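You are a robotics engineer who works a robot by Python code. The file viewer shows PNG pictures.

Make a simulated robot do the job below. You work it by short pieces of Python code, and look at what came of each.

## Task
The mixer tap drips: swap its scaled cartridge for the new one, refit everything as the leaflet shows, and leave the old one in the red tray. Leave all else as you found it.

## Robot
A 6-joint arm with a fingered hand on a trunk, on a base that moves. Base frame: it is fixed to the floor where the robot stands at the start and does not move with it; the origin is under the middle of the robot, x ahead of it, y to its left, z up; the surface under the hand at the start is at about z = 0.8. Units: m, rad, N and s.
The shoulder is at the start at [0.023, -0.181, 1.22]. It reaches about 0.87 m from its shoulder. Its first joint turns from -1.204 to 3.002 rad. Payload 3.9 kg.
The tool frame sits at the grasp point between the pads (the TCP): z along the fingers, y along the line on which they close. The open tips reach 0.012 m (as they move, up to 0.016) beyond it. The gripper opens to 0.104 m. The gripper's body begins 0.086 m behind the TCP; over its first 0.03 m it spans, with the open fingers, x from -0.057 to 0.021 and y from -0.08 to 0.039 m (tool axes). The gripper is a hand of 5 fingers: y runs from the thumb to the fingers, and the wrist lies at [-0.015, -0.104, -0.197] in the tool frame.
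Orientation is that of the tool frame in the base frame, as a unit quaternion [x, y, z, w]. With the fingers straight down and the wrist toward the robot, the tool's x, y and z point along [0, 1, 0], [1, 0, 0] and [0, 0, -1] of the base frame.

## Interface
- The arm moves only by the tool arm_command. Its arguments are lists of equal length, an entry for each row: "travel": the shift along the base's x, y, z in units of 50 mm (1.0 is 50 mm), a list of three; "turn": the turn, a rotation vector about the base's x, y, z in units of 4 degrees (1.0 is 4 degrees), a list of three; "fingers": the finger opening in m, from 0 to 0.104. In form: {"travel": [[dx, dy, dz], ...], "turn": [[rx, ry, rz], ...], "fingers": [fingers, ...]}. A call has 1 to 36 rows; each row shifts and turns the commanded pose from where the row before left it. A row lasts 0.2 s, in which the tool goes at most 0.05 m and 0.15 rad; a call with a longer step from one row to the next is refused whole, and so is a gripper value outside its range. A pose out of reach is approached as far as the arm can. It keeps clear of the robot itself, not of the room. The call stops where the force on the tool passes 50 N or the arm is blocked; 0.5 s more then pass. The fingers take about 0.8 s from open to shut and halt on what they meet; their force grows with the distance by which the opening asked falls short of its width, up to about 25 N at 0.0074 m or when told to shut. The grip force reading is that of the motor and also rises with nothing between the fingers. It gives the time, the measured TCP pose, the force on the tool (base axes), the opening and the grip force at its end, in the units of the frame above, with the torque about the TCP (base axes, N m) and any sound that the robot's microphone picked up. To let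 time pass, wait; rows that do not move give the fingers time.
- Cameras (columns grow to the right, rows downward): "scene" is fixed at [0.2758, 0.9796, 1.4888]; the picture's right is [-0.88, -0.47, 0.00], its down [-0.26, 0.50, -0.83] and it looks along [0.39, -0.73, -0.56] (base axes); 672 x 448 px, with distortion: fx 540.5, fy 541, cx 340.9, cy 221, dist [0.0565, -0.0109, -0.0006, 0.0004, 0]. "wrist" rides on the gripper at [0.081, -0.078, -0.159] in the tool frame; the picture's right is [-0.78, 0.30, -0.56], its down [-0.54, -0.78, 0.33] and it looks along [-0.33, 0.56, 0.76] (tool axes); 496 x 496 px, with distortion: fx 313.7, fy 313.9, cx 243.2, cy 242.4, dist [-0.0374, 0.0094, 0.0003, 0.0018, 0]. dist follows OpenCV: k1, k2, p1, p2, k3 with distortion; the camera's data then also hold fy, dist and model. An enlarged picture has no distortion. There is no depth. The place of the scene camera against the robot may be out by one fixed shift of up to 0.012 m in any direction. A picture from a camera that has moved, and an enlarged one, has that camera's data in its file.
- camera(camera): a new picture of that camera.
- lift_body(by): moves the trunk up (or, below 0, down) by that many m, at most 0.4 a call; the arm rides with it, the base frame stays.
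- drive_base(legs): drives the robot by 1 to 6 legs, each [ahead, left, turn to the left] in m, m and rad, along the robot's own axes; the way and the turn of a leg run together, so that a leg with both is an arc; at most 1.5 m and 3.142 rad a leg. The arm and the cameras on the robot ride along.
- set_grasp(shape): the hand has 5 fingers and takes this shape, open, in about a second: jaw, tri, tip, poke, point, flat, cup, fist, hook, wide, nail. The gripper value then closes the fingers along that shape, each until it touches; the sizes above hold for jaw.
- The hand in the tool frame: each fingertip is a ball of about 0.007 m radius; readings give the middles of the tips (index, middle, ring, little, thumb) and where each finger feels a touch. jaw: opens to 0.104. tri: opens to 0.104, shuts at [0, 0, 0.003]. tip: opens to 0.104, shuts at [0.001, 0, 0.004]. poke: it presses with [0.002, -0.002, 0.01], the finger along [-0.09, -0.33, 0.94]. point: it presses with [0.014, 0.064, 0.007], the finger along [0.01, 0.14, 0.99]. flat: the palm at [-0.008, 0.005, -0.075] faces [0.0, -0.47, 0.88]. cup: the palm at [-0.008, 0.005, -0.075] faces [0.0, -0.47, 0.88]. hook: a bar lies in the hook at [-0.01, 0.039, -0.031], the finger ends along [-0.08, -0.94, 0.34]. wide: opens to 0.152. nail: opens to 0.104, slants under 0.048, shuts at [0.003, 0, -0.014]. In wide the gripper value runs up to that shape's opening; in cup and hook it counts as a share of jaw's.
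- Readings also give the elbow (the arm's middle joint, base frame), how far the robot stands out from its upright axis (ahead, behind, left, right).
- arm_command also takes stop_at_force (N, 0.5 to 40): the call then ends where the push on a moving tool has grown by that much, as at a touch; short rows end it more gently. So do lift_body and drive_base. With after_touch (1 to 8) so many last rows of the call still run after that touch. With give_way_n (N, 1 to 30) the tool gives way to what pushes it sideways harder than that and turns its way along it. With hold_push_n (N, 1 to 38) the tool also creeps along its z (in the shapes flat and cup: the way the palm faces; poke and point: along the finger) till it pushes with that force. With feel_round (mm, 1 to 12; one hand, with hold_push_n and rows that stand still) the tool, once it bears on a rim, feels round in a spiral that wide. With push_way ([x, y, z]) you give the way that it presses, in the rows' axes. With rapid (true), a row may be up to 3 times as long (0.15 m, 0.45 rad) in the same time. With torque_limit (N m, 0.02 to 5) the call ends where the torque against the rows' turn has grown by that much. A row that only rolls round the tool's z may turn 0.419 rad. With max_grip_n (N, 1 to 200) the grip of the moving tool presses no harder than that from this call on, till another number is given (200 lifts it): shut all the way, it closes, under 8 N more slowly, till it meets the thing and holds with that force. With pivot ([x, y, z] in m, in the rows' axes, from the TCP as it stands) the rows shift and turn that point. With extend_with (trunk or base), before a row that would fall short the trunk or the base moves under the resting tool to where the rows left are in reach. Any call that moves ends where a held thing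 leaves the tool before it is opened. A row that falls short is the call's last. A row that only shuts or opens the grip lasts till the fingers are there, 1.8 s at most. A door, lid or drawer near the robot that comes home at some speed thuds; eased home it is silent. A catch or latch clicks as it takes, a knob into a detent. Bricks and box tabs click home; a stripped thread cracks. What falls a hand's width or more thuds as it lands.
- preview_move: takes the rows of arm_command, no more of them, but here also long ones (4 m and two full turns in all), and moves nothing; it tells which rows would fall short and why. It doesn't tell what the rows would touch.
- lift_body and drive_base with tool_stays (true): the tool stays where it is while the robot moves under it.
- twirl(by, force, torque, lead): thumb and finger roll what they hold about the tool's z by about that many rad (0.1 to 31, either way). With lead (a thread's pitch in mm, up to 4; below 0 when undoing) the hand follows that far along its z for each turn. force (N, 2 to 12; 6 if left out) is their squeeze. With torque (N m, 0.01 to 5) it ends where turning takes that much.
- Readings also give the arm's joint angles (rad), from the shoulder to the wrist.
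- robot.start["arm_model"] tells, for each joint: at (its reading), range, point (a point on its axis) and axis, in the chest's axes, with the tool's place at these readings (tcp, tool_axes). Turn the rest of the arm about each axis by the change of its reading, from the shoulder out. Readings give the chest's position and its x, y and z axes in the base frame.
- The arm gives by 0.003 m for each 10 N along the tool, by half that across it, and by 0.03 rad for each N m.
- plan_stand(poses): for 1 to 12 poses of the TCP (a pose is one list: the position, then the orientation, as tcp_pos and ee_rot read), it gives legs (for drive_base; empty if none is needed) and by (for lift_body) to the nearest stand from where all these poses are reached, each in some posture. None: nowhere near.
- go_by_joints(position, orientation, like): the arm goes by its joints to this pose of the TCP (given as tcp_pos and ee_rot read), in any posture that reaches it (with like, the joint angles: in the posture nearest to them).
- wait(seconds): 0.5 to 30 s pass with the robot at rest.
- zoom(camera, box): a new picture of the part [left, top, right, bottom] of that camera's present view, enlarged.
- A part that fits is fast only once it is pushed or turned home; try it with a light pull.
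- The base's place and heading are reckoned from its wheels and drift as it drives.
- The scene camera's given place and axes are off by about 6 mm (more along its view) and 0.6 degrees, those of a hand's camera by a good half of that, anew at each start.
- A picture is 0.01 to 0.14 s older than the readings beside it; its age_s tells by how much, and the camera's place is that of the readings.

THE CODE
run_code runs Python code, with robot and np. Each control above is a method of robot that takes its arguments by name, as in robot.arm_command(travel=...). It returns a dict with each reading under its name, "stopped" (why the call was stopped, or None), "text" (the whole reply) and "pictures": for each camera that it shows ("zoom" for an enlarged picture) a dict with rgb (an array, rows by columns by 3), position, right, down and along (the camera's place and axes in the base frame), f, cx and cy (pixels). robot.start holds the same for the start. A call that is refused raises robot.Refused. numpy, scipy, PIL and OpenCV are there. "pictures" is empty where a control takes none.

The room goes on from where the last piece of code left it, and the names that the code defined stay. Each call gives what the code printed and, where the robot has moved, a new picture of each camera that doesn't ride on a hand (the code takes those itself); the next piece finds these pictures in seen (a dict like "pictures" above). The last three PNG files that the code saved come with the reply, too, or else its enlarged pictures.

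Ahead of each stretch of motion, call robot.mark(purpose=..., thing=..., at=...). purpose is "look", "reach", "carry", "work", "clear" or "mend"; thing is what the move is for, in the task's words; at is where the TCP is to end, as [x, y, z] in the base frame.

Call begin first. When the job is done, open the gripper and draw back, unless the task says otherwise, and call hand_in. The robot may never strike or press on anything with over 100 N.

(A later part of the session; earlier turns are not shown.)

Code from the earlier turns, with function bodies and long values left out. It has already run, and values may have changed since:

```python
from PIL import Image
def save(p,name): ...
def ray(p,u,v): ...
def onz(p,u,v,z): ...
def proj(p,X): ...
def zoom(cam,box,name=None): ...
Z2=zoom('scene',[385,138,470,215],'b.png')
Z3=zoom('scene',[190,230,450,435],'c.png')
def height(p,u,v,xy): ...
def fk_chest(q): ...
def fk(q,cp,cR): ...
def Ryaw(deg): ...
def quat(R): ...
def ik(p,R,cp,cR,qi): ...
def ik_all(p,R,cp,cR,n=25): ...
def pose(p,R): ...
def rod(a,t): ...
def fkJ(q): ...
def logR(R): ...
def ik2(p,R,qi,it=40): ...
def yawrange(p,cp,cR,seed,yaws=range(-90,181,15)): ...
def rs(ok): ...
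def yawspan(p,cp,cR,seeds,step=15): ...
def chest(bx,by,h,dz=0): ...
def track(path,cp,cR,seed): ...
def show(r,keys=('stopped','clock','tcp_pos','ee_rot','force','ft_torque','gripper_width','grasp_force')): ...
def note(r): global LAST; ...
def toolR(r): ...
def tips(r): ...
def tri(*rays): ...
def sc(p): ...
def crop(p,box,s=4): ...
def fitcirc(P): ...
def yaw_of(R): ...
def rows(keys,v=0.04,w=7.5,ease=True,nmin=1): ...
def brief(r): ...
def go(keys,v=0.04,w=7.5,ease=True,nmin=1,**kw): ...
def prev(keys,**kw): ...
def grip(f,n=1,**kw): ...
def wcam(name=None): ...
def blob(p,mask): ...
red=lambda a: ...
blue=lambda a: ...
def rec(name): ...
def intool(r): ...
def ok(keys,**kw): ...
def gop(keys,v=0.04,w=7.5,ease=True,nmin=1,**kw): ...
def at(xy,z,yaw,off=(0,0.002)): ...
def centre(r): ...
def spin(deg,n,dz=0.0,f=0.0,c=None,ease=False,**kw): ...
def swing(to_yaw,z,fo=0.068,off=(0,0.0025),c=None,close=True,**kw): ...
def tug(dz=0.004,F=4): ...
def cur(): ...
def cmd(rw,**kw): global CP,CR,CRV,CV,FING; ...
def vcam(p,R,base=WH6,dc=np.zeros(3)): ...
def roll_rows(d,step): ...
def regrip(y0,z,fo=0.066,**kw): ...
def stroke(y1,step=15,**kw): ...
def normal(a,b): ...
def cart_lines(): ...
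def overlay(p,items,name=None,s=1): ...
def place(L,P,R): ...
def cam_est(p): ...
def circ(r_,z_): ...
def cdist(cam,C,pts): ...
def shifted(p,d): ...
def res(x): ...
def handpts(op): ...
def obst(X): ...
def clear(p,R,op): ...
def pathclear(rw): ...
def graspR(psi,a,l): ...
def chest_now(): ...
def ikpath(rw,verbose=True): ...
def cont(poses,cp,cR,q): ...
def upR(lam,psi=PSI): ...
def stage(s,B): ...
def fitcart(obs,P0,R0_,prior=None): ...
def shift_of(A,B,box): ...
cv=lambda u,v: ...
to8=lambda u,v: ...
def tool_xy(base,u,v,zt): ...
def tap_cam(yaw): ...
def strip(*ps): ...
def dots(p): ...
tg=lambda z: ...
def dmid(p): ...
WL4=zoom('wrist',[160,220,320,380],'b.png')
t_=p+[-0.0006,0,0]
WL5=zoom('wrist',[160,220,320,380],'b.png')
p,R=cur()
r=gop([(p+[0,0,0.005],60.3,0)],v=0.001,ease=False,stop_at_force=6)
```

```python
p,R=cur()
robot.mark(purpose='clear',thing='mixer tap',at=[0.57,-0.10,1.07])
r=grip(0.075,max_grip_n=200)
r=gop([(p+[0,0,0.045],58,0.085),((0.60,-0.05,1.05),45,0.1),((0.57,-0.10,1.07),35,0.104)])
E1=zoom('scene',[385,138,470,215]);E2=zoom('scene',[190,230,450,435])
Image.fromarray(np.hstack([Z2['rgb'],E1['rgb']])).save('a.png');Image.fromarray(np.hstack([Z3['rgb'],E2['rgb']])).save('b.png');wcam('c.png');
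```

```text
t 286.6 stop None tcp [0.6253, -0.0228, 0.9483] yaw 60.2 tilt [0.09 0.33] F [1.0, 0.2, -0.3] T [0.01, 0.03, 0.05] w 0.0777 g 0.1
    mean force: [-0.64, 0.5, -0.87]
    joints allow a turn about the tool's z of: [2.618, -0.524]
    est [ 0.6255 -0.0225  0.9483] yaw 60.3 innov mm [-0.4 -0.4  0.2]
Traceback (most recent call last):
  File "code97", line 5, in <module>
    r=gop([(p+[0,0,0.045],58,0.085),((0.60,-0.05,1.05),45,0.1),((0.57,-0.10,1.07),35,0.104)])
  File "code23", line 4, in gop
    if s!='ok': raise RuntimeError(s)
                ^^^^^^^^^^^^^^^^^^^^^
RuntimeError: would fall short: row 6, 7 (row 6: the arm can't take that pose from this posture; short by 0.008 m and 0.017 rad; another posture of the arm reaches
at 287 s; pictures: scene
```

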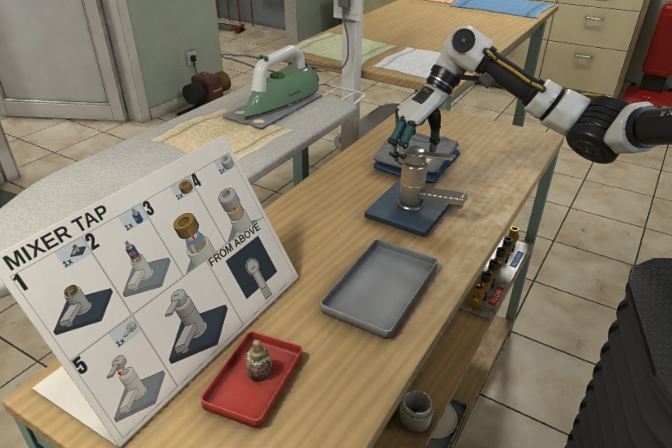

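```python
p,R=cur()
for end,yw in [((0.62,-0.11,1.08),45),((0.63,-0.09,1.08),50),((0.635,-0.05,1.08),55),((0.635,-0.04,1.06),58)]:
    K=[(p+[0,0,0.05],59,0.085),(end,yw,0.104)]
    s=ok(K);print(end,s)
    if s=='ok':break
robot.mark(purpose='clear',thing='mixer tap',at=list(end))
r=gop(K)
E1=zoom('scene',[385,138,470,215]);E2=zoom('scene',[190,230,450,435])
Image.fromarray(np.hstack([Z2['rgb'],E1['rgb']])).save('a.png');Image.fromarray(np.hstack([Z3['rgb'],E2['rgb']])).save('b.png');wcam('c.png');
```

```text
(0.62, -0.11, 1.08) ok
t 288.9 stop None tcp [0.6193, -0.1091, 1.08] yaw 44.8 tilt [0.09 0.21] F [-0.7, 0.0, 0.9] T [0.02, 0.01, 0.02] w 0.0999 g 0.0
    joints allow a turn about the tool's z of: [1.92, -0.349]
    est [ 0.6199 -0.1099  1.0799] yaw 45.0 innov mm [-0.6  0.9 -0.3]
at 289 s; pictures: scene, a.png, b.png, c.png
```

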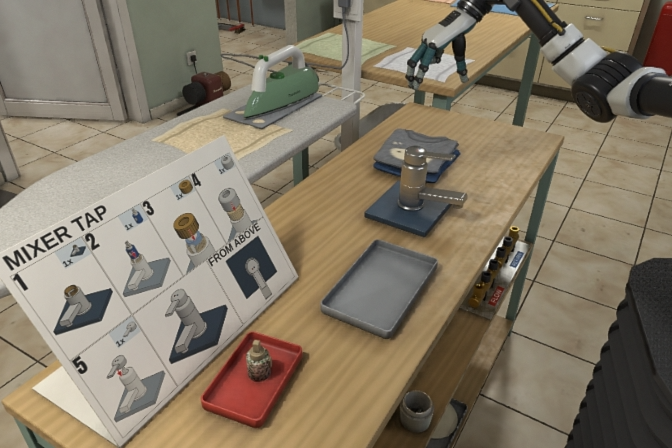

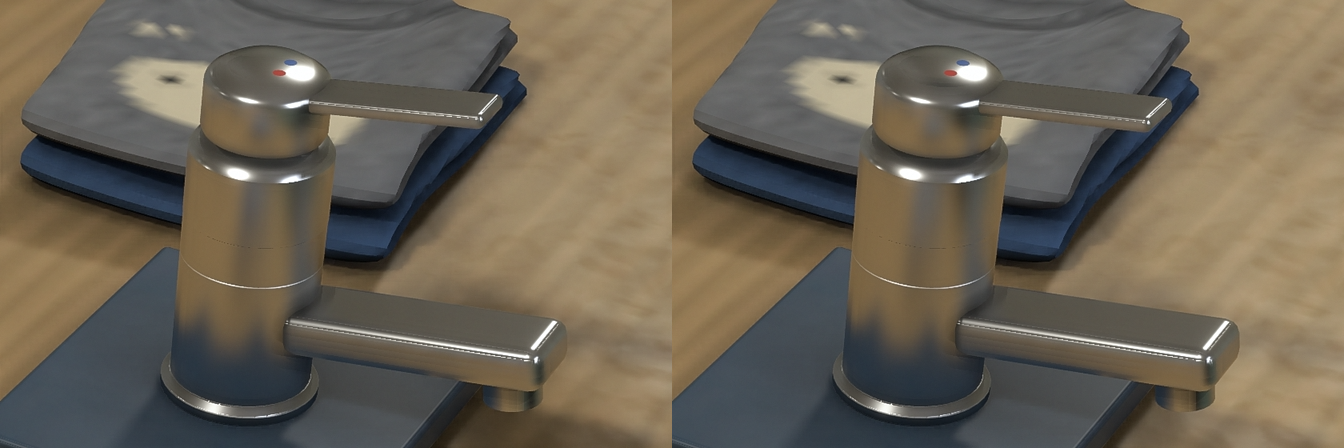

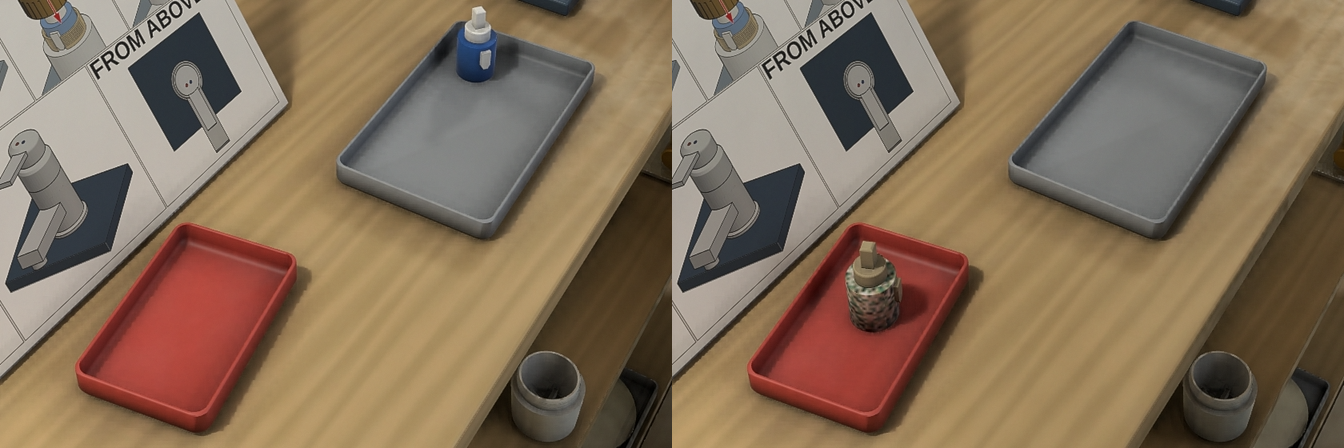

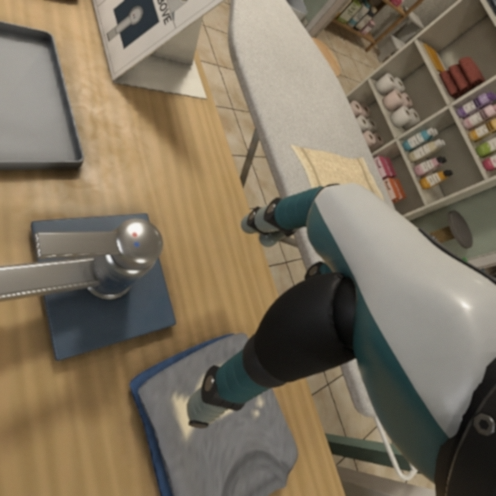

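Request:
hand_in()

```text
Handed in.
```

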